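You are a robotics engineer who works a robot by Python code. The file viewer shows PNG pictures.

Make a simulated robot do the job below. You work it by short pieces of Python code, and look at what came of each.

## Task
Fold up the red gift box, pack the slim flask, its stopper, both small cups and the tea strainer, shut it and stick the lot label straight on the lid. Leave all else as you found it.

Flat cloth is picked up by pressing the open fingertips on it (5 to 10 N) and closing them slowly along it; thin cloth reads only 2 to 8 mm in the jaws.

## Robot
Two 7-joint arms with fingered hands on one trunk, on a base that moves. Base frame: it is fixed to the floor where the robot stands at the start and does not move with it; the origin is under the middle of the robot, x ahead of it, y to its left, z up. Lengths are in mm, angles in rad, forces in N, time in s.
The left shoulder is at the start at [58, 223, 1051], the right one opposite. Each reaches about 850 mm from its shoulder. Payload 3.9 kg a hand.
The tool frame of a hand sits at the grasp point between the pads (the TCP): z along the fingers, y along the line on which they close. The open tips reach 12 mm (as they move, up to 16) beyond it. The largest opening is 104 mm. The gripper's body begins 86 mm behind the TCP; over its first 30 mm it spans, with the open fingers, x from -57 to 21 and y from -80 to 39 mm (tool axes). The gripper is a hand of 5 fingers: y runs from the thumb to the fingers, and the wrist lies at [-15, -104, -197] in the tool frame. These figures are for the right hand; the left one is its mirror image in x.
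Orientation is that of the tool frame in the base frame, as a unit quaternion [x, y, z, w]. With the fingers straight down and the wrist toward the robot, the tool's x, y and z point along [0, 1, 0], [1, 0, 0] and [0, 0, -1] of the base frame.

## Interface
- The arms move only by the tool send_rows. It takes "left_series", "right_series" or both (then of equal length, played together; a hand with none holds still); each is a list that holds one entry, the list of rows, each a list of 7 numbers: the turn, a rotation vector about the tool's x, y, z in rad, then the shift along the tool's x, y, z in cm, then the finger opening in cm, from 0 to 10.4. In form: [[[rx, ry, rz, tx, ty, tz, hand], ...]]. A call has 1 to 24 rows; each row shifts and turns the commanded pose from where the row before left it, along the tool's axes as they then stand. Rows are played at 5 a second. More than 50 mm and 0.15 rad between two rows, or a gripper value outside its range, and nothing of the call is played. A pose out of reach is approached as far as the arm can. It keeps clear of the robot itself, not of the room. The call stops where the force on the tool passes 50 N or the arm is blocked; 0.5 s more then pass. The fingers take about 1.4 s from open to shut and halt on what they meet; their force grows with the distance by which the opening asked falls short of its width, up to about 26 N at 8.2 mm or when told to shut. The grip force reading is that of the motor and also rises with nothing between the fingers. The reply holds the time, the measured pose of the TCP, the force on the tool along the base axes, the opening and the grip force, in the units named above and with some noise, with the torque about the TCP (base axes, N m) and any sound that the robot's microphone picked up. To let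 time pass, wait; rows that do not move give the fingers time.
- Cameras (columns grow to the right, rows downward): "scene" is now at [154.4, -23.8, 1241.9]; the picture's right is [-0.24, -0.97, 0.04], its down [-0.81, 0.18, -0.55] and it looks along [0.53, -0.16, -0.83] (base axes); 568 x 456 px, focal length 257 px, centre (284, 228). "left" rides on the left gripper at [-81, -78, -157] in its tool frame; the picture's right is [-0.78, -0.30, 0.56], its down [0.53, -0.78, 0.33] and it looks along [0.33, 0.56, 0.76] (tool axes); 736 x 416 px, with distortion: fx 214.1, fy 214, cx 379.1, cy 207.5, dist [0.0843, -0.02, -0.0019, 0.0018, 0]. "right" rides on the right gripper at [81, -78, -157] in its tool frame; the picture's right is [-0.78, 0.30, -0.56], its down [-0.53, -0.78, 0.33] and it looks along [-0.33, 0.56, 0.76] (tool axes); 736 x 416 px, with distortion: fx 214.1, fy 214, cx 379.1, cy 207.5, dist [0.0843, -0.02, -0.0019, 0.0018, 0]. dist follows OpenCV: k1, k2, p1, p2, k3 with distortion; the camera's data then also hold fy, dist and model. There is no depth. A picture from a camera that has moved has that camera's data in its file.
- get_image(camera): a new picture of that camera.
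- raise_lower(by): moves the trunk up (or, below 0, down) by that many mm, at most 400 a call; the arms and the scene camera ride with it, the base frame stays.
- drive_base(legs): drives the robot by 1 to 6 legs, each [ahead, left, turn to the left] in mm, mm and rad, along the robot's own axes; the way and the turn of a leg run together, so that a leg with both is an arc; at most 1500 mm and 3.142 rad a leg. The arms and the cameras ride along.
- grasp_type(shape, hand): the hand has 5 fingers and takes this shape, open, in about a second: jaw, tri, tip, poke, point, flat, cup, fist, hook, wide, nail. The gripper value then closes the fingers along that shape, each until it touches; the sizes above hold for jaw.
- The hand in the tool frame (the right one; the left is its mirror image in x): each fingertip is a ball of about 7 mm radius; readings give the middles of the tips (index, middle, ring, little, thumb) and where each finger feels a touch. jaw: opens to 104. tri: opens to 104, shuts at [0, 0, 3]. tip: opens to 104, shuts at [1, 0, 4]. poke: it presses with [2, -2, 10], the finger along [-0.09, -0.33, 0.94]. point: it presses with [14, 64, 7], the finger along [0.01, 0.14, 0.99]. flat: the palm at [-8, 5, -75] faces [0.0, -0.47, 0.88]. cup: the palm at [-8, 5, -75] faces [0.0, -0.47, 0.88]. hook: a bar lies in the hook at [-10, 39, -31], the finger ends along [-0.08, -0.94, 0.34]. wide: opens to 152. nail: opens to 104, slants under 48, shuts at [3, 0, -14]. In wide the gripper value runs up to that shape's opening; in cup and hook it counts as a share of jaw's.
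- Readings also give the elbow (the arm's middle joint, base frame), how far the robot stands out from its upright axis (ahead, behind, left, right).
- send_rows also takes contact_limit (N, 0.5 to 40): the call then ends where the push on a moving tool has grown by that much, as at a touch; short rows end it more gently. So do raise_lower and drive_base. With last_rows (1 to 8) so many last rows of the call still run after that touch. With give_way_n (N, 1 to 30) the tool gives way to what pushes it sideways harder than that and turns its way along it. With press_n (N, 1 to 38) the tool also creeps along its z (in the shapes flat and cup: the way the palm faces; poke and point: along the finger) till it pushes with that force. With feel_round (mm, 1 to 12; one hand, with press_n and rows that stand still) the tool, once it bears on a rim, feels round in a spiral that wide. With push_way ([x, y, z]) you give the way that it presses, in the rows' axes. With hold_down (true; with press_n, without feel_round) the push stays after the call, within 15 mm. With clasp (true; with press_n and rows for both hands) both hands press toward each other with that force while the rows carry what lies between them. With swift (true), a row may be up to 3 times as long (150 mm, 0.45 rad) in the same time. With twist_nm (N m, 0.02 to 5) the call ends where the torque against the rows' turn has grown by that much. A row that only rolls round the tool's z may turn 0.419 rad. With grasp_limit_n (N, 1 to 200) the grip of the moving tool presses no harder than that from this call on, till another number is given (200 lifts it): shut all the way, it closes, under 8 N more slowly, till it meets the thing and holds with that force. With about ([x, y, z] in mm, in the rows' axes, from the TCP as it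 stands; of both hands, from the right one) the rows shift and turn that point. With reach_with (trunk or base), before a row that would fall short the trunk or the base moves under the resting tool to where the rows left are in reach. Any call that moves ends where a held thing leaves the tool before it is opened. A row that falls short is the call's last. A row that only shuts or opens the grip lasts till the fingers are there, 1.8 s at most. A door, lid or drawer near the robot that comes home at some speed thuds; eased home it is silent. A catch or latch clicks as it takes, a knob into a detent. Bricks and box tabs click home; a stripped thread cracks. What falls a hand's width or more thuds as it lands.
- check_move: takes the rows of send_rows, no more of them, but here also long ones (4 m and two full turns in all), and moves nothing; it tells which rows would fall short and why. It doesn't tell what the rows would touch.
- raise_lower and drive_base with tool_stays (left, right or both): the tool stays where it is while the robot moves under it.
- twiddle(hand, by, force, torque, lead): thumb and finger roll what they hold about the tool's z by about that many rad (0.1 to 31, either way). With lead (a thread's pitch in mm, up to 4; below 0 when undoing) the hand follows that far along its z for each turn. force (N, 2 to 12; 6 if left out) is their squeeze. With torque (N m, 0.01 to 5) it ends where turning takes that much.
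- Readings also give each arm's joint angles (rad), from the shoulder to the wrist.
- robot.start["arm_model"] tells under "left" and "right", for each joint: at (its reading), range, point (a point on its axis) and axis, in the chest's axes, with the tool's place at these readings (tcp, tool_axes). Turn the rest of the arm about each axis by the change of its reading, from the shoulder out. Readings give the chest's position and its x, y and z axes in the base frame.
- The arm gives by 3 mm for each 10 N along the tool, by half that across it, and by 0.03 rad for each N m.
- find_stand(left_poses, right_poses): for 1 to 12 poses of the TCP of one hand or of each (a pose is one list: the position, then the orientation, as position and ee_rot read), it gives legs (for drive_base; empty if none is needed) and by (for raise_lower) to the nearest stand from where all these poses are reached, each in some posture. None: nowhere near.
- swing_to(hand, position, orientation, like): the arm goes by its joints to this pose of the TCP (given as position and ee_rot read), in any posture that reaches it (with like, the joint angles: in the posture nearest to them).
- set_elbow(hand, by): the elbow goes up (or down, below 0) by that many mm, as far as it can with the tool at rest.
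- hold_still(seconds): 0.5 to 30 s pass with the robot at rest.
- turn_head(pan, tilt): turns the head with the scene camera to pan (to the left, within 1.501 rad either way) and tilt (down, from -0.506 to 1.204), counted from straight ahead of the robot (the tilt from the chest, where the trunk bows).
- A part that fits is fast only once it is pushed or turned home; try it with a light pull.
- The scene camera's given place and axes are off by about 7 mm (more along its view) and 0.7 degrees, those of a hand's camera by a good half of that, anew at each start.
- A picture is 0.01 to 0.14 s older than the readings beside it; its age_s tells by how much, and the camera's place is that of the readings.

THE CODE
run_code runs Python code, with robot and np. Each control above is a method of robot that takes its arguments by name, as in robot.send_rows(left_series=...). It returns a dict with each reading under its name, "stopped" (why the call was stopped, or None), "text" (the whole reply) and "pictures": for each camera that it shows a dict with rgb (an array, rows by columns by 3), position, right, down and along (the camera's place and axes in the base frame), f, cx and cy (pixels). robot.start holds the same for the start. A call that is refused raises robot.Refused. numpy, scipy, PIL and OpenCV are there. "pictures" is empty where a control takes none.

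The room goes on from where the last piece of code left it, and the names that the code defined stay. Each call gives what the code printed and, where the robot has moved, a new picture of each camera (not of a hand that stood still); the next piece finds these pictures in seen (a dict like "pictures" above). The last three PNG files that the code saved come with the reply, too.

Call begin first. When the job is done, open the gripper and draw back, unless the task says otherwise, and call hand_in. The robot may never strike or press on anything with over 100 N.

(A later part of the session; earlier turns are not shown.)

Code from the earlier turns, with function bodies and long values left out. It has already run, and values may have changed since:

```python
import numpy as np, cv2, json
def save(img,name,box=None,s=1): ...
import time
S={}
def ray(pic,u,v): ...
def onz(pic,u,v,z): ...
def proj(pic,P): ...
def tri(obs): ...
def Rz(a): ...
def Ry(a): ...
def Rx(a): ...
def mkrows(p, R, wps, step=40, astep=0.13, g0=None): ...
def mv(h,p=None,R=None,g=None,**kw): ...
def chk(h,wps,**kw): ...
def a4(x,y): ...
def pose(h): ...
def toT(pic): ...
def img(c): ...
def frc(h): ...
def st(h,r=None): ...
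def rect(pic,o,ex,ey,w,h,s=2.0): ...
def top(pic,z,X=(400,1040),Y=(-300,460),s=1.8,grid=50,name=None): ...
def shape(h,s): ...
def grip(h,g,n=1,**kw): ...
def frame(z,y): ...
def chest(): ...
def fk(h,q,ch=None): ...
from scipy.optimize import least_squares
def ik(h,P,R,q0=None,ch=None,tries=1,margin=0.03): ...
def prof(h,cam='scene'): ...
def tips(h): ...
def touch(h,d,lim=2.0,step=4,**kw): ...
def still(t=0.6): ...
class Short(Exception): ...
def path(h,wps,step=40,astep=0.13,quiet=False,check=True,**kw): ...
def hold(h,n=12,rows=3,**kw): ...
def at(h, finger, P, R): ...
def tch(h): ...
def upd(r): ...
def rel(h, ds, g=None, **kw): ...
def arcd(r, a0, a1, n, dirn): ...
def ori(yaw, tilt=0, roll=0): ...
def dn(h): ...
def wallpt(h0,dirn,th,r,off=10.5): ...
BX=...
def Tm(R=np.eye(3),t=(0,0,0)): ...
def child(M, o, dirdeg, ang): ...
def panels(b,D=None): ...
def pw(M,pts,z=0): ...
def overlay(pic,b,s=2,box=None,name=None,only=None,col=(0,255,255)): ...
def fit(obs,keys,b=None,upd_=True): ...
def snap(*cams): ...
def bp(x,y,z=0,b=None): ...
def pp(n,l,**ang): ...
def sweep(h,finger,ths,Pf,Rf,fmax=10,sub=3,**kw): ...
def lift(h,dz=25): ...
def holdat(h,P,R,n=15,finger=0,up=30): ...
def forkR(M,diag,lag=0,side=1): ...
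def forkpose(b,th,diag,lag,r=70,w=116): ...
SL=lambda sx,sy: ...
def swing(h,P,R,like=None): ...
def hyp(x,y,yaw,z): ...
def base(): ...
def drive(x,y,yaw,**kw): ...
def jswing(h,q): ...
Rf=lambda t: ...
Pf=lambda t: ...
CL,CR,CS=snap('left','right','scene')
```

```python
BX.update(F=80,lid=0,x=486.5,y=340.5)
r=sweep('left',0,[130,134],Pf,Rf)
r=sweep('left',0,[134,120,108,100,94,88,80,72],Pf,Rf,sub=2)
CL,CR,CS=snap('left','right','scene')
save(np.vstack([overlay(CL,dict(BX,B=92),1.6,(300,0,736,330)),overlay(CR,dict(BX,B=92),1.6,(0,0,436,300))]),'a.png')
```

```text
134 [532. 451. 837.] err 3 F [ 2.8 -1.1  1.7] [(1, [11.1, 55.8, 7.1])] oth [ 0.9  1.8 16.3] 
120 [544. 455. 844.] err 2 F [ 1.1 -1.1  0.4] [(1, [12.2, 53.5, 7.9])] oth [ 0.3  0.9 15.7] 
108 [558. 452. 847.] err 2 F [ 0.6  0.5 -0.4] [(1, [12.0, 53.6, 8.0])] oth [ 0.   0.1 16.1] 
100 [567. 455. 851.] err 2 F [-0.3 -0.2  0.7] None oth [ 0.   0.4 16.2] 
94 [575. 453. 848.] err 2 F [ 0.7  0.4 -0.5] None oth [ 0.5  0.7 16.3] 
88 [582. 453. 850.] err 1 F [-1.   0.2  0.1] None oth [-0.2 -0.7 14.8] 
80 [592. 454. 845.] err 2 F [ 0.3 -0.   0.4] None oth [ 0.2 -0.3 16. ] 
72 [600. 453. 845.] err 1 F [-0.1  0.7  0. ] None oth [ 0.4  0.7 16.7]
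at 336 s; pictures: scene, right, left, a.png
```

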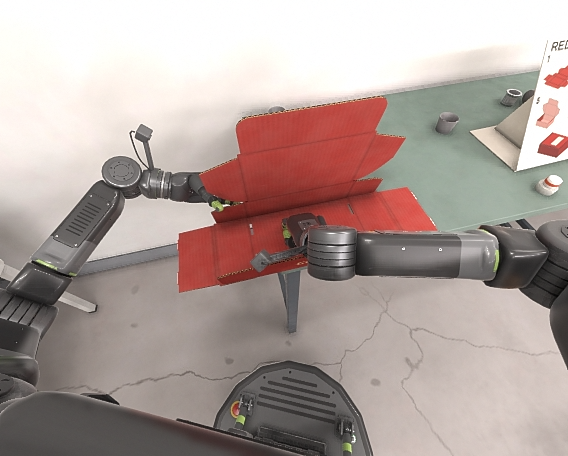

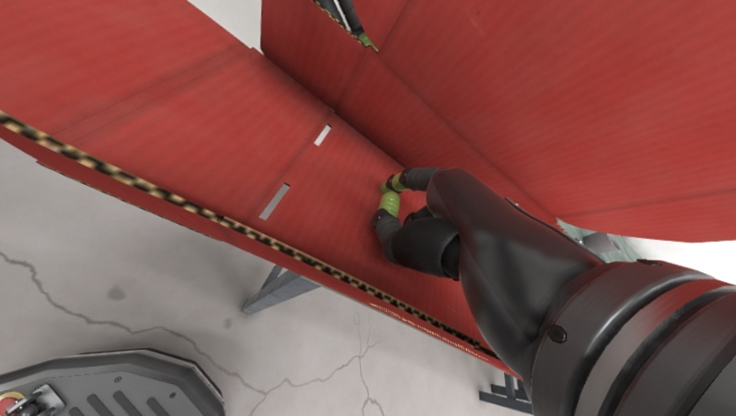

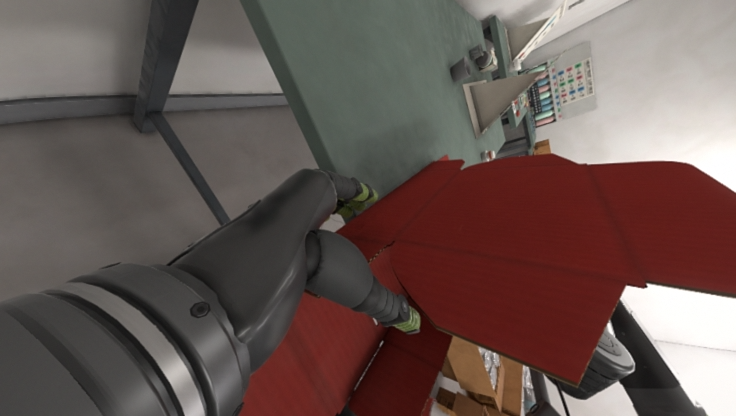

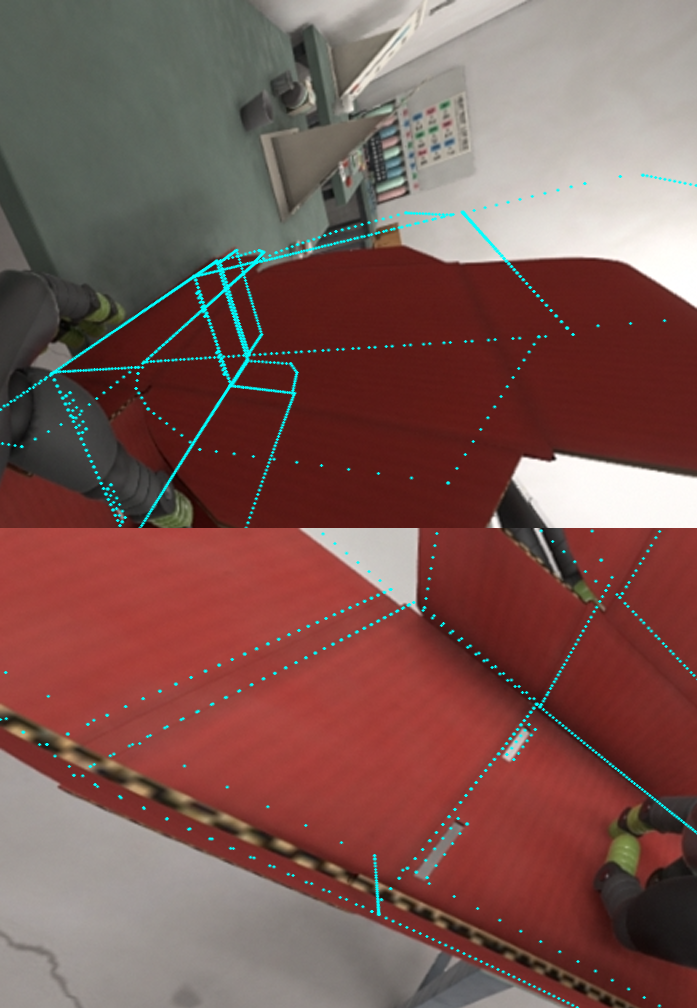

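```python
fit([(CL,646,287,'lid',(160.5,122.5)),(CL,586,164,'lid',(160.5,-122.5)),(CL,579,386,'DL',(72,-128))],['B'])
def redmask(im):
    im=im.astype(float); return (im[...,0]>1.6*im[...,1])&(im[...,0]>1.6*im[...,2])&(im[...,0]>35)
for i in range(6):
    a=img('left'); m=redmask(a['rgb']); 
    col=m[100:330,700]; print(S['time_s'],np.where(col)[0][[0,-1]]+100)
    still(12)
print(proj(CL,pp('T',(20,117.5),B=103)),proj(CL,pp('T',(20,117.5),B=100)))
```

```text
{'B': 103.3} res [1.7 4.4 1.9]
336.4 [171 288]
348.4 [170 287]
360.4 [170 287]
372.4 [170 287]
384.4 [170 287]
396.4 [170 287]
[[706.267 290.992]] [[714.429 268.717]]
at 408 s; pictures: scene
```

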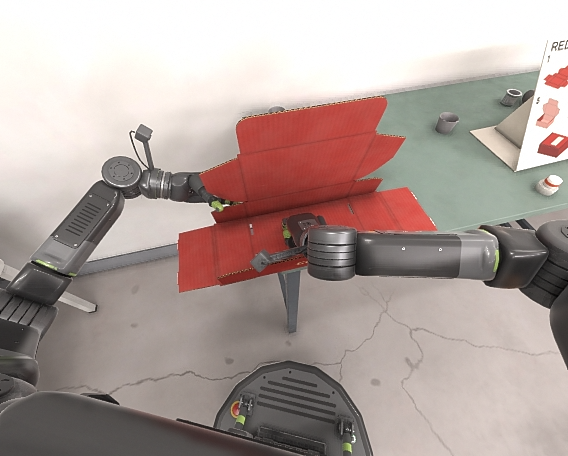

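```python
p,R=pose('left')
Rq=Rf(95)
path('left',[(at('left',0,Pf(88),Rf(90)),Rf(90)),(at('left',0,Pf(88)+[0,140,30],Rf(90)),Rf(90))],step=25)
shape('left','poke'); grip('left',0); print(S['left_fingertips'],S['left_joint angles'])
RW=ori(-55,45)
print(chk('left',[([520,620,900],RW),(at('left',0,bp(35,105,70),RW),RW)]))
```

```text
> right_touch: [[16.2, 64.6, 5.1], -, -, -, -]
left p [536.4 631.8 891.3] z [-0.61 -0.72 -0.34] y [ 0.79 -0.55 -0.26] F [ 0.3 -0.3 -0.9] gap 101.5 gf 0.2 stop None t 410.8
[[-2.7, 1.6, 2.6], [8.5, -4.4, -47.0], [25.4, -6.7, -54.6], [37.0, -7.9, -60.7], [-5.9, -2.3, -40.8]] [-0.07, 1.073, 0.267, 1.738, 2.145, -1.234, 0.325]
every row is in reach
left fingertips at the last pose, as now bent (base frame): [[485.0, 487.0, 852.0], [469.0, 525.0, 884.0], [476.0, 541.0, 887.0], [482.0, 552.0, 891.0], [461.0, 511.0, 880.0]]
at 413 s; pictures: scene, right, left
```

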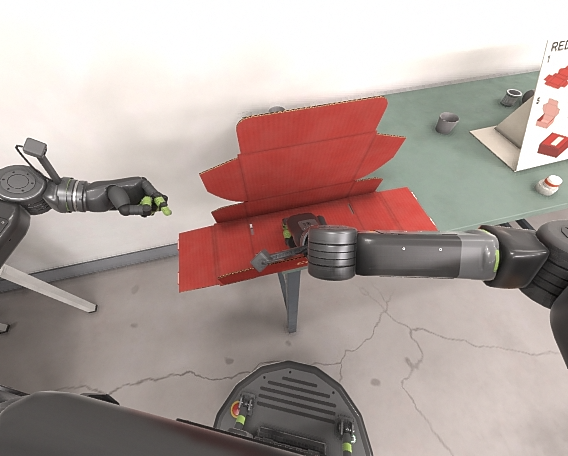

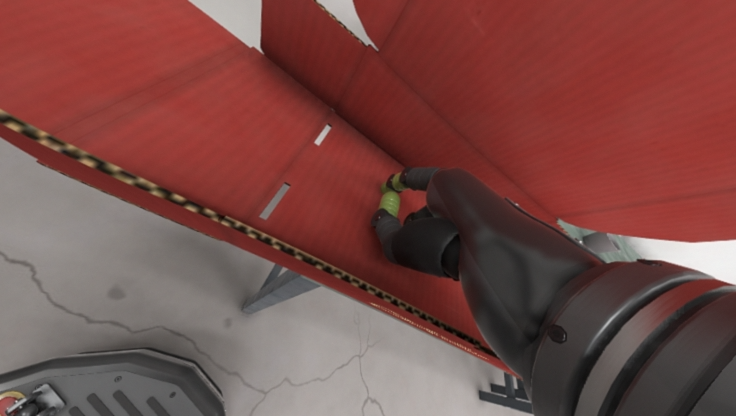

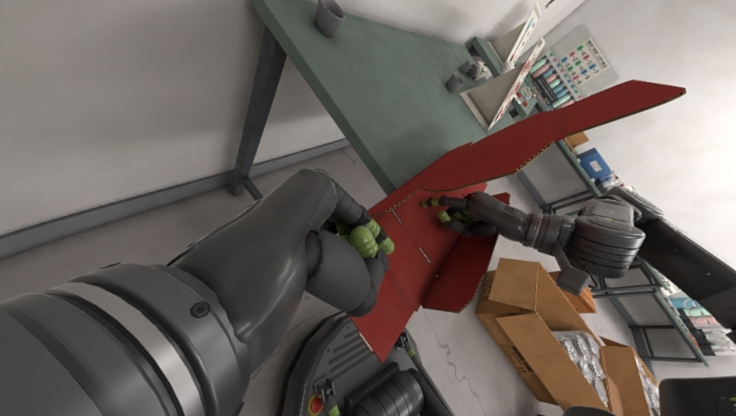

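```python
p,R=pose('right')
path('right',[(p+[0,0,40],R),(p+[-30,-60,110],R)])
shape('right','poke'); grip('right',0)
RH=ori(55,15)
path('right',[(at('right',0,bp(-15,-25,120),RH),RH)])
holdat('right',bp(-8,-25),RH,16,up=40)
CL,CR=snap('left','right')
save(np.vstack([overlay(CL,BX,1.6,(300,0,736,416)),overlay(CR,BX,1.6,(0,0,436,416))]),'a.png')
```

```text
right p [425.3 316.2 883.8] z [ 0.03 -0.   -1.  ] y [ 1.   -0.02  0.03] F [0.4 0.4 0.8] gap 96.0 gf 0.0 stop None t 415.1
right p [473.4 313.3 907.1] z [ 0.15  0.21 -0.97] y [0.55 0.79 0.26] F [0.9 0.4 0.5] gap 0.0 gf 0.2 stop None t 419.6
right p [479.8 315.1 791.9] z [ 0.16  0.22 -0.96] y [0.56 0.79 0.27] F [-1.2 -0.5 15.9] gap 0.0 gf 0.0 stop None t 422.8
at 423 s; pictures: scene, right, a.png
```

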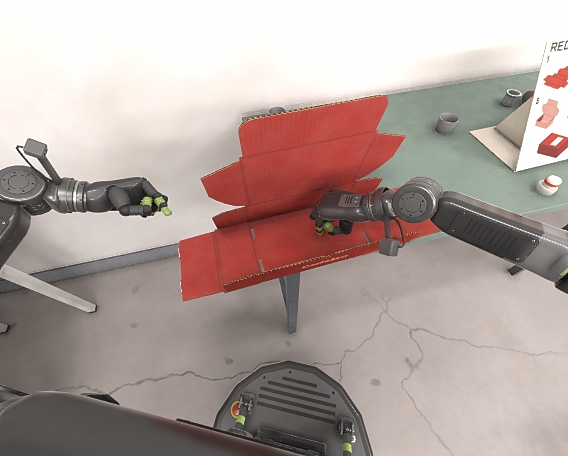

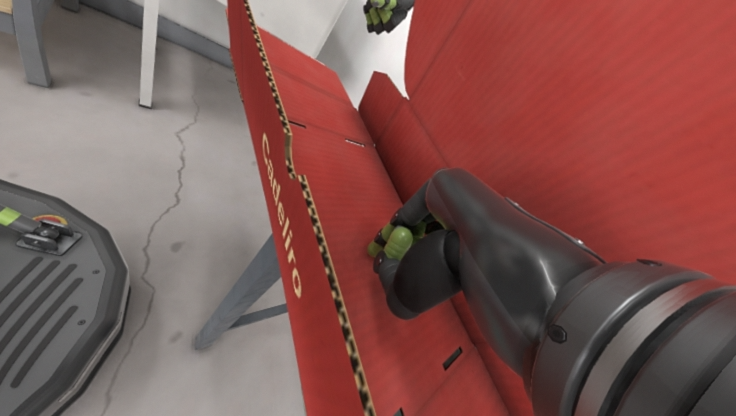

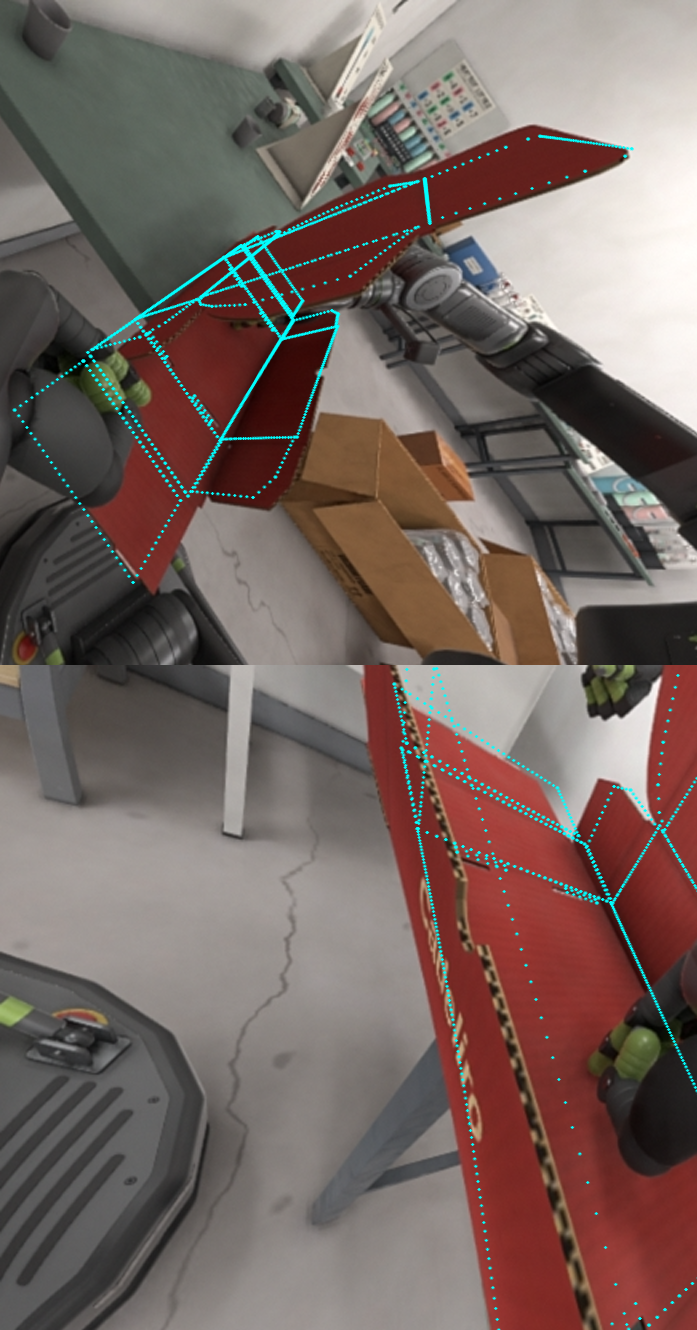

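```python
from scipy.ndimage import map_coordinates
from matplotlib.path import Path as MPath
```

```text
Traceback (most recent call last):
  File "code62", line 3, in <module>
    from matplotlib.path import Path as MPath
ModuleNotFoundError: No module named 'matplotlib'
at 423 s; pictures: none, as the robot has not moved
```

```python
from scipy.ndimage import map_coordinates
BX['z']=781.5
def redness(pic):
    if '_rho' not in pic:
        im=cv2.GaussianBlur(pic['rgb'].astype(np.float32),(0,0),0.5)
        pic['_rho']=(im[...,0]-np.maximum(im[...,1],im[...,2]))/(im[...,0]+8)
    return pic['_rho']
def inpoly(pl,Q):
    pl=np.array(pl,float);ins=np.zeros(len(Q),bool)
    for i in range(len(pl)):
        a,b=pl[i-1],pl[i]
        c=((a[1]>Q[:,1])!=(b[1]>Q[:,1]))&(Q[:,0]<(b[0]-a[0])*(Q[:,1]-a[1])/(b[1]-a[1]+1e-12)+a[0])
        ins^=c
    return ins
def visible(P,W,cam,own):
    ok=np.ones(len(W),bool)
    for n,(M,pl) in P.items():
        if n==own or n.startswith('slot'): continue
        c=(cam-M[:3,3])@M[:3,:3]; L=(W-M[:3,3])@M[:3,:3]
        t=c[2]/(c[2]-L[:,2]+1e-9); Q=c+(L-c)*t[:,None]
        ok&=~((t>0)&((1-t)*np.linalg.norm(L-c,axis=1)>6)&(t<1)&inpoly(pl,Q[:,:2]))
    return ok
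def edges(pic,b,rng,skip=()):
    P=panels(b);rho=redness(pic);out=[];cam=pic['position'];Hh,Ww=rho.shape
    for n,(M,pl) in P.items():
        if n in skip: continue
        pl=np.array(pl,float);slot=n.startswith('slot')
        zf=1.5*np.sign((cam-M[:3,3])@M[:3,2]); cen=pl.mean(0)
        for i in range(len(pl)):
            a,c=pl[i-1],pl[i];Ln=np.linalg.norm(c-a)
            if Ln<8 and not slot: continue
            k=max(1,int(Ln/9));t=(np.arange(k)+0.5)/k;L=np.c_[a+np.outer(t,c-a),np.full(k,zf)]
            tg=np.r_[(c-a)/Ln,0];no=np.array([tg[1],-tg[0],0]); 
            if no[:2]@((a+c)/2-cen)<0: no=-no
            if slot: no=-no
            W=pw(M,L);D=W-cam;dist=np.linalg.norm(D,axis=1)
            ok=(D@pic['along']>0.5*dist)&visible(P,W,cam,'base' if slot else n)&(np.abs(D@M[:3,2])>0.1*dist)
            if not slot:
                # hinge edges count only where nothing of the model lies beyond them
                hinge=n=='base' or (abs(a[0])<1e-6 and abs(c[0])<1e-6) or (n in('F','B','lid') and not(n=='F' and a[0]==c[0])) or (n in('L','R','L2','R2') and a[0]==c[0])
                if hinge:
                    Wo=pw(M,L+no*6);far=cam+(Wo-cam)*3; ok&=visible(P,far,cam,None)
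            if not ok.any(): continue
            L=L[ok];uv=proj(pic,pw(M,L));tt=proj(pic,pw(M,L+tg))-uv;tt/=np.linalg.norm(tt,axis=1)[:,None]
            nn=np.c_[tt[:,1],-tt[:,0]];sg=np.sign(np.sum((proj(pic,pw(M,L+no))-uv)*nn,1));nn*=sg[:,None]
            s=np.arange(-rng,rng+.01,0.5)
            for l,u,m in zip(L,uv,nn):
                if not(3<u[0]<Ww-3 and 3<u[1]<Hh-3): continue
                v=map_coordinates(rho,[u[1]-.5+s*m[1],u[0]-.5+s*m[0]],order=1,mode='nearest')
                thr=0.40
                j=np.where((v[:-1]>thr)&(v[1:]<=thr))[0]
                if len(j):
                    j=j[np.argmin(np.abs(s[j]))];d=s[j]+0.5*(v[j]-thr)/(v[j]-v[j+1])
                    out.append((n,l,u+d*m,m,np.linalg.norm(pw(M,[l])[0]-cam)/pic['f']))
    return out
def auto(pics,keys,rngs=(14,10,6,4,3),skip=(),upd_=True,b=None):
    b=dict(b or BX)
    for rng in rngs:
        E=[]
        for pic in pics:
            e=edges(pic,b,rng if 'dist' in pic else max(3,rng/2),skip)
            for n in set(x[0] for x in e):
                ee=[x for x in e if x[0]==n]
                E.append((pic,n,np.array([x[1] for x in ee]),np.array([x[2] for x in ee]),np.array([x[3] for x in ee]),np.array([x[4] for x in ee])*(1 if 'dist' in pic else 0.4)))
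        x0=np.array([b[k] for k in keys],float)
        def f(x):
            P=panels(dict(b,**dict(zip(keys,x))))
            return np.concatenate([np.sum((proj(pic,pw(P[n][0],L))-U)*N,1)*sc for pic,n,L,U,N,sc in E]+[0.05*(x-x0)])
        s=least_squares(f,x0,loss='soft_l1',f_scale=1.0,max_nfev=15)
        b.update(dict(zip(keys,map(float,s.x))))
    sd=1.5/np.sqrt(np.sum(s.jac**2,0))
    print(' '.join('%s=%.1f(%.1f)'%(k,b[k],d) for k,d in zip(keys,sd)),'n',len(s.fun),'med %.1f'%np.median(np.abs(s.fun)))
    if upd_: BX.update(b)
    return b
def show(*pics,name='a.png',s=1.5,only=None):
    ims=[]
    for pic in pics:
        if 'dist' in pic:
            left=np.cross(pic['right'],pic['down'])@pic['along']>0 and pic.get('cam')=='left'
            ims.append(overlay(pic,BX,s,(256,0,736,416) if pic.get('cam')=='left' else (0,0,480,416),only=only))
        else:
            c=proj(pic,bp(0,0,60))[0];x0=int(np.clip(c[0]-160,0,568-320));y0=int(np.clip(c[1]-139,0,456-278))
            ims.append(overlay(pic,BX,s*1.5,(x0,y0,x0+320,y0+278),only=only))
    h=min(i.shape[0] for i in ims); save(np.hstack([i[:h] for i in ims]),name)
def img(c):
    r=robot.get_image(camera=c); upd(r); q=toT(r['pictures'][c]); q['cam']=c; return q
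CL,CR,CS=snap('left','right','scene')
BX.update(x=476,y=338,yaw=1.5)
t0=time.time();auto([CL,CR,CS],['x','y','yaw','F','B']);print(time.time()-t0)
show(CL,CR)
```

```text
x=480.7(0.1) y=337.3(0.3) yaw=2.7(0.0) F=77.4(0.2) B=101.8(0.0) n 694 med 1.0
6.41523003578186
at 423 s; pictures: a.png
```

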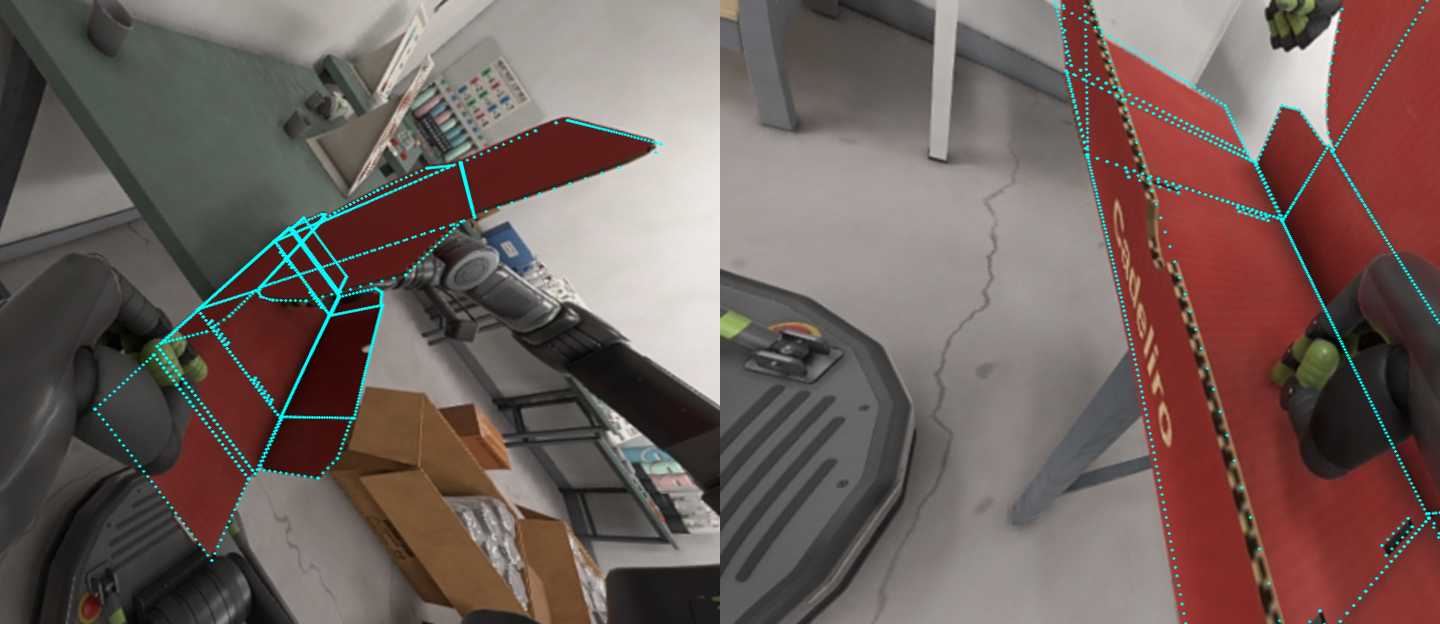

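```python
RW=ori(-35+BX['yaw'],60)
Pf=lambda t: pp('lid',(50,80,9),B=t,lid=max(-11,-0.38*max(0,102-t)))
path('left',[(at('left',0,bp(-20,220,170),RW),RW),(at('left',0,Pf(116),RW),RW)],step=30)
r=sweep('left',0,[116,100,88,76,66],Pf,lambda t:RW,sub=2)
CL,CR=snap('left','right'); b=auto([CL,CR],['B','lid'],b=dict(BX,B=66,lid=-11),upd_=False)
r=sweep('left',0,[66,85,112],Pf,lambda t:RW,sub=4)
CL,CR=snap('left','right'); BX['B']=92; auto([CL,CR],['x','y','yaw','B','lid'],rngs=(20,14,8,5,3)); show(CL,CR)
```

```text
Traceback (most recent call last):
  File "code64", line 4, in <module>
    path('left',[(at('left',0,bp(-20,220,170),RW),RW),(at('left',0,Pf(116),RW),RW)],step=30)
    ~~~~^^^^^^^^^^^^^^^^^^^^^^^^^^^^^^^^^^^^^^^^^^^^^^^^^^^^^^^^^^^^^^^^^^^^^^^^^^^^^^^^^^^^
  File "code22", line 16, in path
    if 'every row is in reach' not in t: raise Short(t.split('\n')[0])
                                         ^^^^^^^^^^^^^^^^^^^^^^^^^^^^^
Short: left hand would fall short: row 8, 9, 10, 11, 12, 13, 14, 15, 16, 17, 18, 19, 20 (row 8: joint 4 at its end (1 is at the shoulder); short by 4.0 mm and 0.035 rad; another posture of the arm reaches the last pose; with reach_with the robot looks for a place from which the rows are in reach)
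at 423 s; pictures: scene
```

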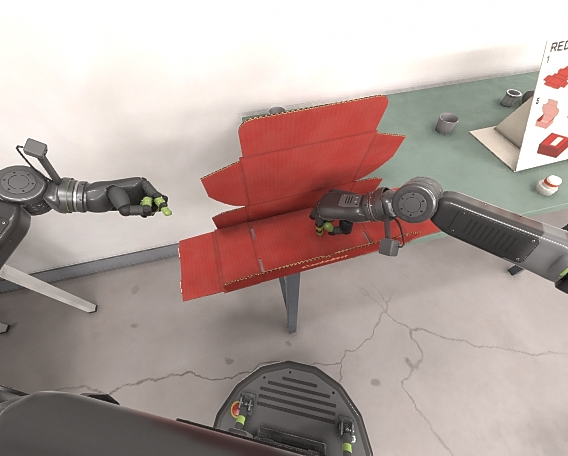

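```python
lift('right',25); path('right',[(at('right',0,bp(-25,-60,130),RH),RH)],quiet=True)
path('left',[([480,700,1000],ori(-60,45))])
r=upd(robot.raise_lower(by=80,tool_stays='both')); print(r['stopped'])
drive(85,345,0,tool_stays='both'); st('left'); st('right')
upd(robot.turn_head(pan=0,tilt=0.85))
CL,CR,CS=snap('left','right','scene'); auto([CL,CR,CS],['x','y','yaw','F','B']);
```

```text
left p [ 478.9  699.7 1001. ] z [ 0.36 -0.61 -0.71] y [ 0.35 -0.62  0.7 ] F [-1.  -0.  -0.8] gap 0.1 gf 0.1 stop None t 427.7
None
base [ 86.3 344.1  -0.2] None
left p [ 478.5  700.1 1003. ] z [ 0.36 -0.61 -0.71] y [ 0.36 -0.61  0.71] F [-0.1 -0.4  0.3] gap 0.1 gf 0.0 stop None t 433.8
right p [458.4 270.2 915.5] z [ 0.15  0.21 -0.97] y [0.55 0.8  0.26] F [-0.6  0.1  0.6] gap 0.0 gf 0.1 stop None t 433.8
x=481.0(0.1) y=336.8(0.2) yaw=2.6(0.0) F=78.8(0.2) B=101.1(0.1) n 689 med 1.6
at 435 s; pictures: scene, right, left
```

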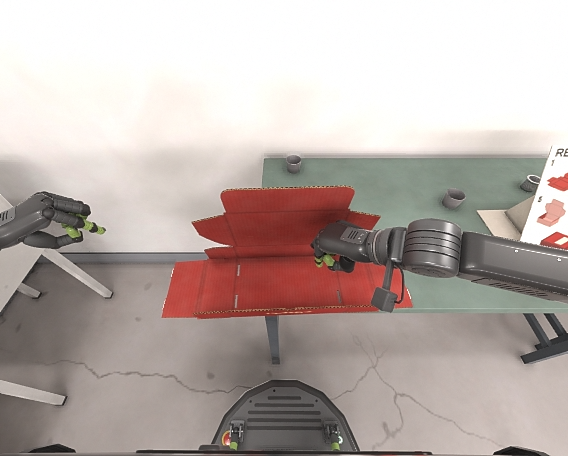

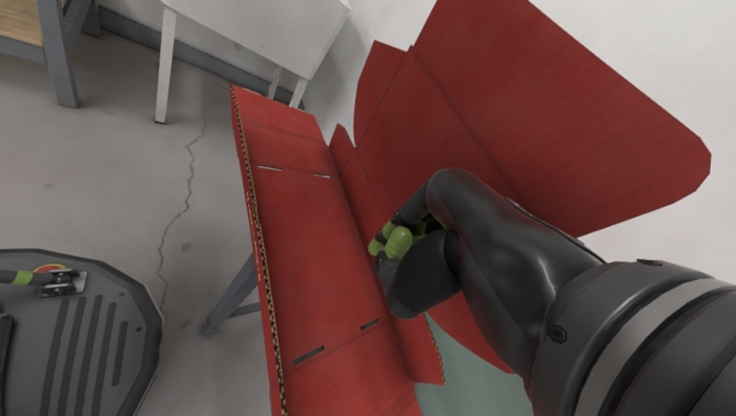

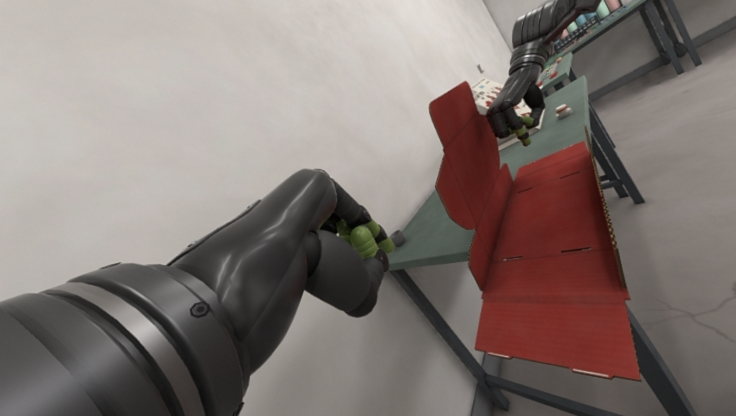

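```python
holdat('right',bp(-8,-25),RH,16,up=50)
path('left',[(at('left',0,bp(-20,220,170),RW),RW),(at('left',0,Pf(116),RW),RW)],step=30)
r=sweep('left',0,[116,100,88,76,66],Pf,lambda t:RW,sub=2)
CL,CR=snap('left','right'); b=auto([CL,CR],['B','lid'],b=dict(BX,B=66,lid=-11),upd_=False)
r=sweep('left',0,[66,85,112],Pf,lambda t:RW,sub=4)
CL,CR=snap('left','right'); BX['B']=92; auto([CL,CR],['x','y','yaw','B','lid'],rngs=(20,14,8,5,3)); show(CL,CR)
```

```text
right p [477.2 311.  792.3] z [ 0.16  0.22 -0.96] y [0.55 0.79 0.27] F [ 0.3 -1.9 15.8] gap 0.0 gf 0.0 stop None t 438.1
   > right_touch: [[4.1, 3.9, 11.1], -, -, -, -]
left p [491.9 421.8 892.1] z [ 0.73 -0.46 -0.5 ] y [ 0.42 -0.27  0.87] F [-0.7 -1.   0.4] gap 0.1 gf 0.0 stop None t 441.8
100 [528. 419. 911.] err 2 F [ 0.2 -0.6  0.3] None oth [-0.6 -1.1 14.8] 
88 [557. 418. 911.] err 3 F [-1.3  0.   0.7] None oth [-2.1 -2.9 17.6] 
76 [592. 424. 909.] err 3 F [-1.2 -0.6  0.4] [(0, [3.5, 2.1, 9.3])] oth [-2.  -3.5 16.3] 
66 [614. 421. 903.] err 3 F [-0.2  0.6 -0.2] None oth [-1.7 -3.6 16.3] 
B=58.2(0.0) lid=2.5(0.1) n 235 med 1.6
85 [567. 422. 911.] err 2 F [-0.8  0.4  0.1] None oth [-2.  -3.1 14.4] 
112 [501. 419. 898.] err 2 F [-0.5 -0.3 -1.6] None oth [-0.8 -1.9 15.8] 
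x=479.6(0.2) y=338.5(0.2) yaw=2.6(0.0) B=69.9(0.1) lid=360.9(0.1) n 266 med 1.2
at 451 s; pictures: scene, right, left, a.png
```

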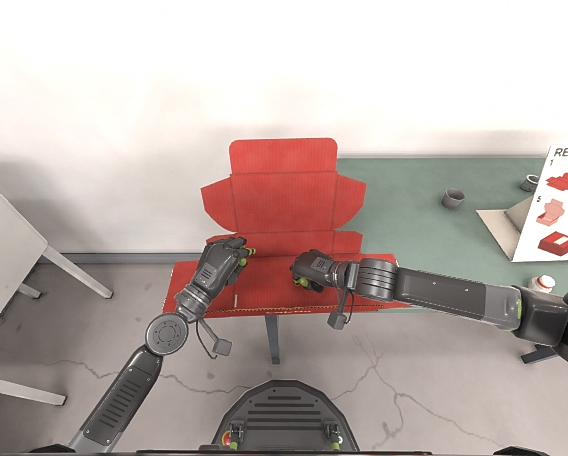

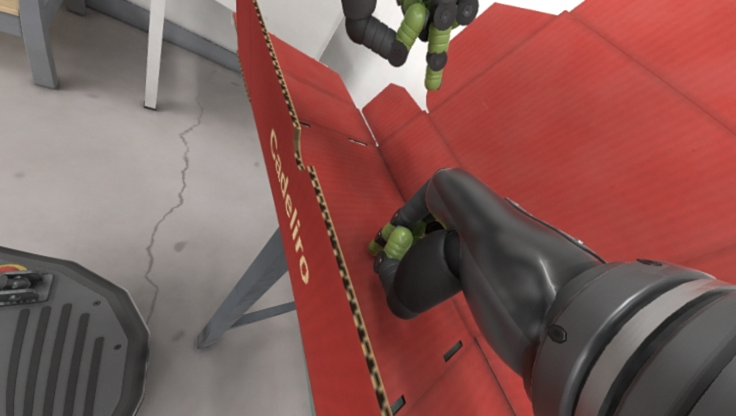

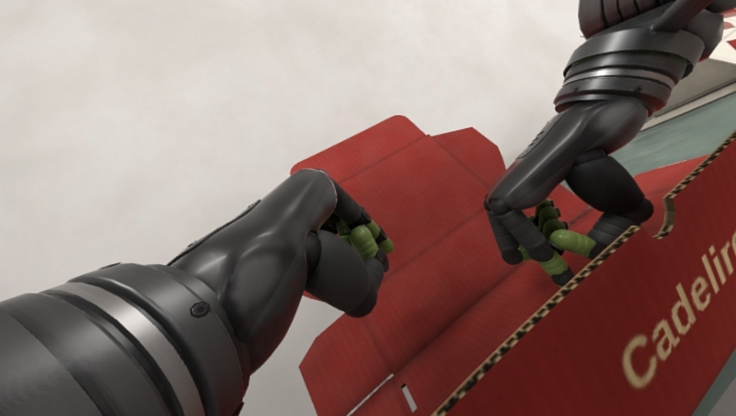

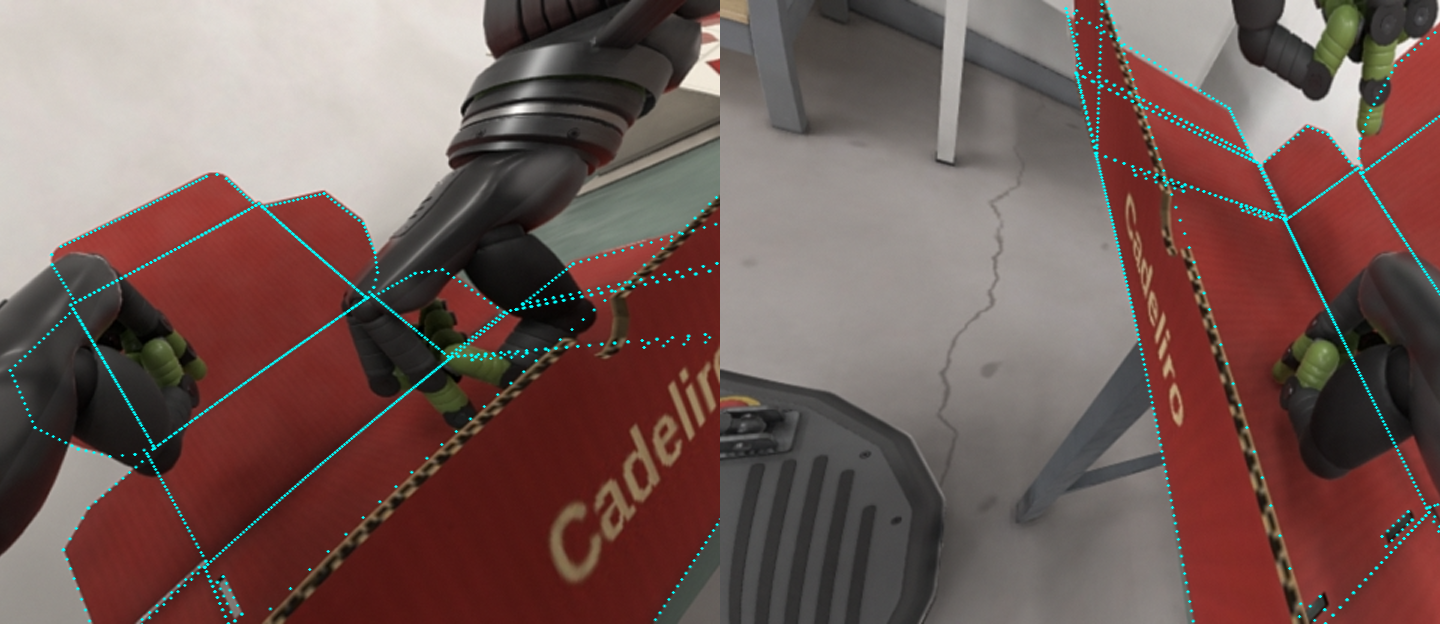

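```python
BX['lid']=0
path('left',[(at('left',0,bp(-20,250,170),RW),RW),([520,680,960],ori(-70,45))],step=30)
lift('right',25)
r=upd(robot.raise_lower(by=-70,tool_stays='both')); print(r['stopped'],chest()[0])
RH=ori(18,0)
holdat('right',bp(-22,35),RH,20,up=28)
shape('left','jaw')
Rf=lambda t: forkR(panels(dict(BX,B=t))['B'][0],np.interp(t,[0,30,60,90],[8,15,22,25]),np.interp(t,[90,128],[0,10]))
Pf=lambda t: pp('B',(np.interp(t,[60,90,130],[69,67,65]),114,-9),B=t)
print(S['left_joint angles'],S['right_elbow'])
print(chk('left',[(at('left',0,Pf(62)+[0,125,15],Rf(70)),Rf(70)),(at('left',0,Pf(62),Rf(70)),Rf(70)),(at('left',0,Pf(120),Rf(120)),Rf(120))]))
```

```text
> right_touch: [[4.1, 5.6, 10.7], -, -, -, -]
left p [521.  677.8 961.2] z [ 0.24 -0.66 -0.71] y [ 0.24 -0.67  0.71] F [-0.5 -0.4  0.9] gap 0.1 gf 0.0 stop None t 454.5
None [  86.541  347.264 1109.   ]
right p [458.3 372.1 792.3] z [ 0.01  0.   -1.  ] y [0.95 0.31 0.01] F [ 2.1 -2.  20. ] gap 0.0 gf 0.0 stop None t 460.3
[-0.553, 2.206, -0.225, 1.606, 0.791, 1.34, 0.721] [368.1, 63.5, 911.2]
left hand would fall short: row 2, 3, 4 (row 2: joint 1, 2 at its end (1 is at the shoulder); short by 15.0 mm and 0.244 rad; another posture of the arm reaches the last pose; with reach_with the robot looks for a place from which the rows are in reach)
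left fingertips at the last pose, as now bent (base frame): [[489.0, 496.0, 845.0], [498.0, 502.0, 832.0], [497.0, 514.0, 819.0], [507.0, 535.0, 815.0], [393.0, 548.0, 835.0]]
at 461 s; pictures: scene, right, left
```

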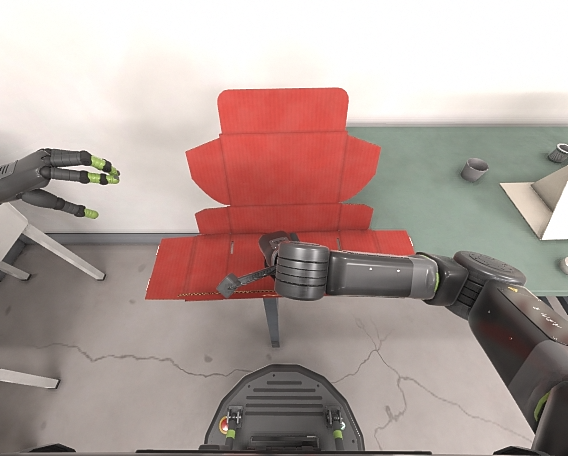

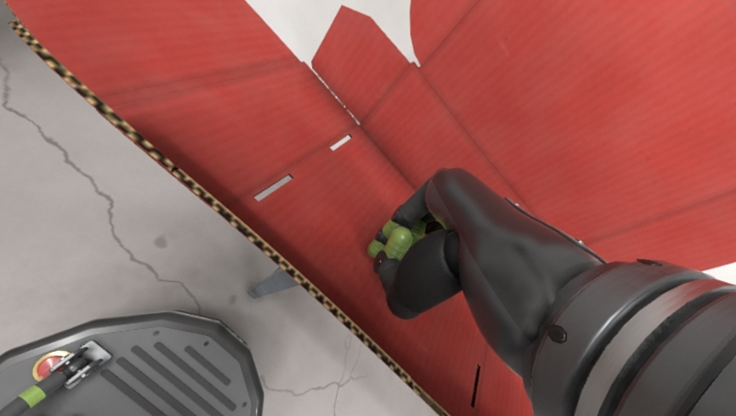

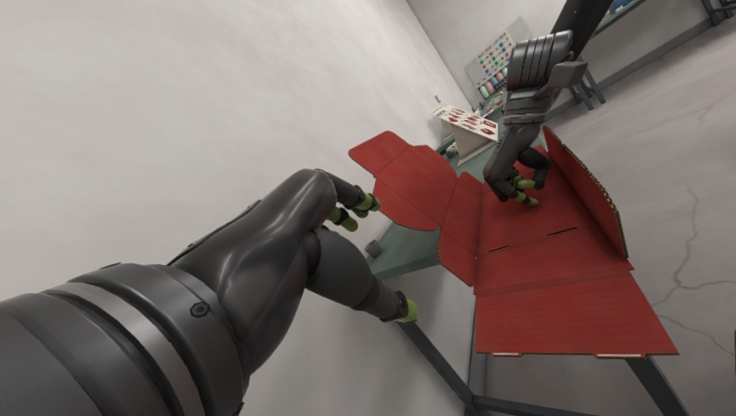

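```python
def jplan(h,qs,n=4):
    Q=[np.array(S[h+'_joint angles'])]+[np.array(q) for q in qs]
    for a,b in zip(Q[:-1],Q[1:]):
        for t in np.linspace(0,1,n+1)[1:]:
            P_,R_,pts,_=fk(h,a+(b-a)*t); print(P_.round(0),'elbow',pts[3].round(0),'wrist',pts[5].round(0))
Pa=at('left',0,Pf(62)+[-40,200,90],Rf(80))
e,qd=ik('left',Pa,Rf(80),[0.7,0.8,-0.3,1.3,2.0,-1.5,0.6]);print(Pa,e,qd)
qa=[0.4,1.6,-0.3,1.4,1.5,-0.1,0.6]
jplan('left',[qa,qd],3)
```

```text
[518.063 690.494 944.316] 3.978963791003927e-05 [ 0.765  0.925 -0.247  1.168  2.091 -1.852  0.317]
[ 628.  805. 1035.] elbow [ 189.  873. 1223.] wrist [ 447.  930. 1075.]
[ 655.  934. 1080.] elbow [ 148.  893. 1173.] wrist [ 434.  960. 1100.]
[ 657.  984. 1070.] elbow [ 144.  900. 1113.] wrist [ 438.  973. 1114.]
[646. 920. 950.] elbow [ 173.  893. 1048.] wrist [ 465.  968. 1073.]
[601. 787. 909.] elbow [215. 869. 995.] wrist [ 506.  944. 1037.]
[518. 690. 944.] elbow [266. 831. 958.] wrist [ 556.  900. 1013.]
at 461 s; pictures: none, as the robot has not moved
```

```python
q0=np.array(S['left_joint angles']);qa=np.array(qa)
for q in ((q0+qa)/2,qa,(qa+qd)/2,qd): jswing('left',q)
CR,CS=snap('right','scene'); auto([CR,CS],['x','y','yaw','F','B'])
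path('left',[(at('left',0,Pf(60)+[0,125,15],Rf(68)),Rf(68))])
path('left',[(at('left',0,Pf(60),Rf(68)),Rf(68))],step=14,contact_limit=3)
print(tips('left')[0],Pf(60),tch('left'))
```

```text
left p [ 649.1  875.1 1065.1] z [ 0.81 -0.19 -0.56] y [ 0.52 -0.21  0.83] F [-0.1 -0.4 -0.6] gap 96.5 gf 0.1 stop None t 463.7
[-0.068, 1.88, -0.243, 1.492, 1.093, 0.6, 0.696]
left p [ 655.3  985.4 1069.4] z [ 0.79 -0.15 -0.6 ] y [0.58 0.5  0.64] F [0.6 0.4 0.3] gap 96.5 gf 0.2 stop None t 465.9
[0.346, 1.599, -0.264, 1.389, 1.606, -0.079, 0.501]
left p [626.6 857.8 920.3] z [ 0.23 -0.71 -0.67] y [ 0.89  0.43 -0.14] F [ 0.9 -0.8 -0.2] gap 96.5 gf 0.0 stop None t 468.4
[0.581, 1.265, -0.26, 1.274, 1.81, -0.984, 0.447]
left p [516.9 691.1 941.3] z [-0.61 -0.76 -0.22] y [ 0.77 -0.51 -0.38] F [-0.   0.9  0.1] gap 96.5 gf 0.1 stop None t 470.3
[0.789, 0.981, -0.353, 1.164, 2.166, -1.806, 0.283]
x=481.6(0.2) y=340.2(0.3) yaw=2.4(0.1) F=82.2(0.6) B=69.1(0.4) n 319 med 1.0
   > right_touch: [[6.3, 0.9, 9.6], -, -, -, -]
left p [560.8 618.8 877.8] z [-0.64 -0.76 -0.06] y [ 0.68 -0.53 -0.51] F [ 0.8 -0.5 -0.6] gap 96.5 gf 0.2 stop None t 475.0
   > right_touch: [[6.0, -6.0, 8.0], -, -, -, -]
left p [561.3 493.7 860.8] z [-0.64 -0.77 -0.06] y [ 0.68 -0.52 -0.52] F [-0.4 -0.9 -0.2] gap 96.5 gf 0.2 stop None t 481.0
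[600.18  459.329 835.916] [600.159 459.327 836.756] None
at 481 s; pictures: scene, left
```

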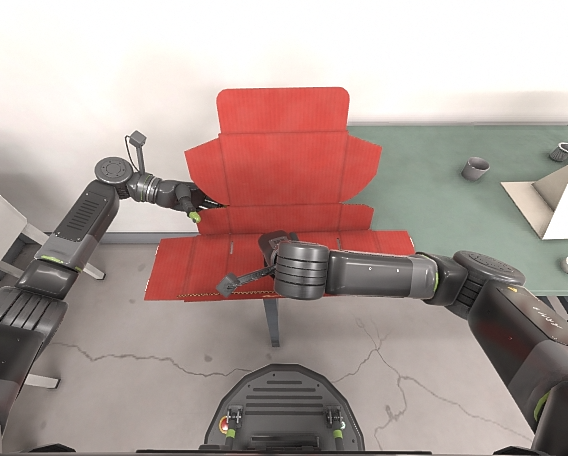

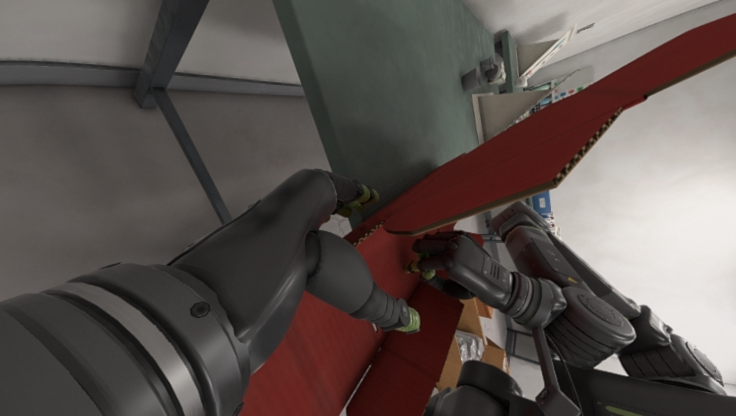

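```python
st('right');print(S['right_fingertips'][0])
def bendB(to,frm):
    r=sweep('left',0,[frm]+list(np.linspace(max(frm,75),to,4)[1:].round()),Pf,Rf)
    CL,CR=snap('left','right'); auto([CL,CR],['B','lid'],b=dict(BX,B=to-2),upd_=False,rngs=(20,12,6,4))
    r=sweep('left',0,[to,95,76],Pf,Rf,sub=4)
    CL,CR=snap('left','right'); BX['B']=to-27; auto([CL,CR],['x','y','yaw','B'],rngs=(30,20,12,6,4)); show(CL,CR)
bendB(112,62)
```

```text
right p [460.6 372.7 790.7] z [ 0.01  0.01 -1.  ] y [0.95 0.31 0.01] F [ 5.6  1.4 19.7] gap 0.0 gf 0.0 stop None t 481.0
[4.0, -7.9, -0.3]
87.0 [573. 457. 849.] err 3 F [ 0.1  0.3 -0.5] None oth [ 6.6  1.3 17.8] 
100.0 [554. 458. 847.] err 2 F [ 0.5  0.3 -0.6] [(0, [-6.4, 53.2, 6.7])] oth [ 8.1  1.  20.5] 
112.0 [543. 457. 846.] err 1 F [2.  0.6 0.8] [(0, [-6.3, 55.3, 5.5]), (1, [10.6, 54.9, 6.6])] oth [ 5.6 -0.1 20.1] 
B=112.3(0.3) lid=2.9(0.9) n 51 med 1.4
95 [554. 459. 850.] err 7 F [-0.  -0.3 -1.2] None oth [ 3.1 -0.3 21. ] 
76 [588. 457. 841.] err 6 F [-0.4  0.  -0.2] None oth [ 3.6 -0.3 20.1] 
x=475.4(0.1) y=339.7(0.4) yaw=3.0(0.1) B=86.0(0.0) n 231 med 0.9
at 496 s; pictures: scene, left, a.png
```

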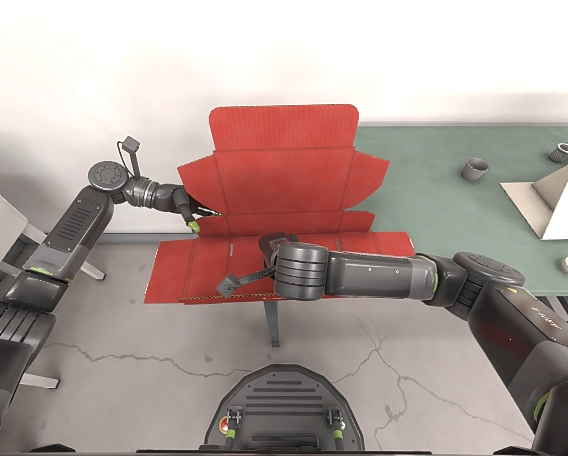

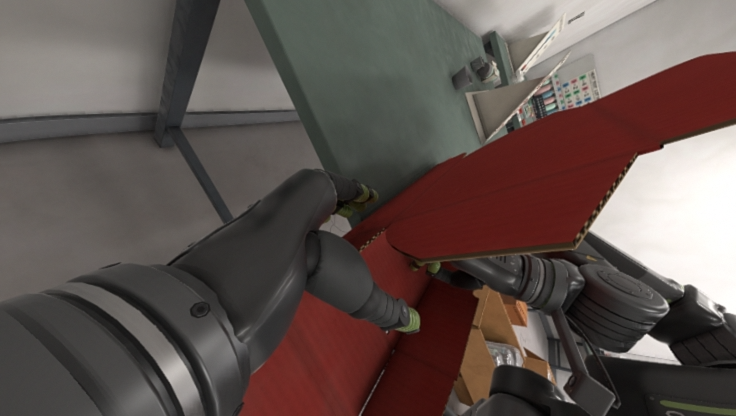

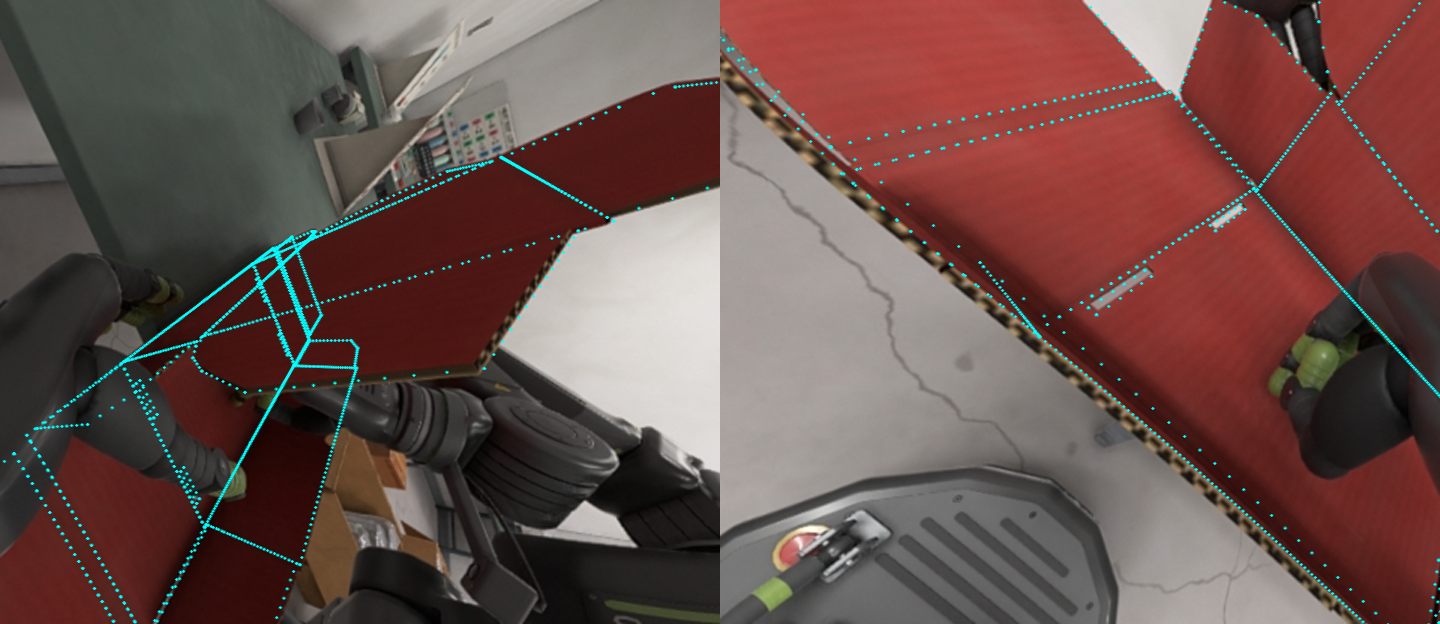

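```python
bendB(111,76)
```

```text
88.0 [562. 459. 849.] err 1 F [ 1.6 -0.7  0.6] [(1, [10.6, 53.8, 7.9])] oth [ 3.5 -0.2 20.6] 
99.0 [550. 457. 849.] err 2 F [2.1 0.5 0.9] [(1, [10.5, 54.9, 6.9])] oth [ 3.3  0.8 21.2] 
111.0 [536. 457. 847.] err 1 F [ 1.4 -0.2  1. ] [(1, [11.3, 55.4, 6.4])] oth [ 4.5 -0.2 21.9] 
B=112.5(0.1) lid=0.3(0.2) n 136 med 1.0
95 [554. 457. 849.] err 1 F [1.2 0.8 1.2] [(1, [11.6, 52.7, 7.9])] oth [ 3.  -0.2 20.4] 
76 [575. 458. 844.] err 2 F [0.3 0.1 0.3] None oth [ 3.6 -1.  20.8] 
x=475.5(0.2) y=339.7(0.4) yaw=3.3(0.1) B=86.1(0.1) n 187 med 1.2
at 508 s; pictures: scene, left, a.png
```

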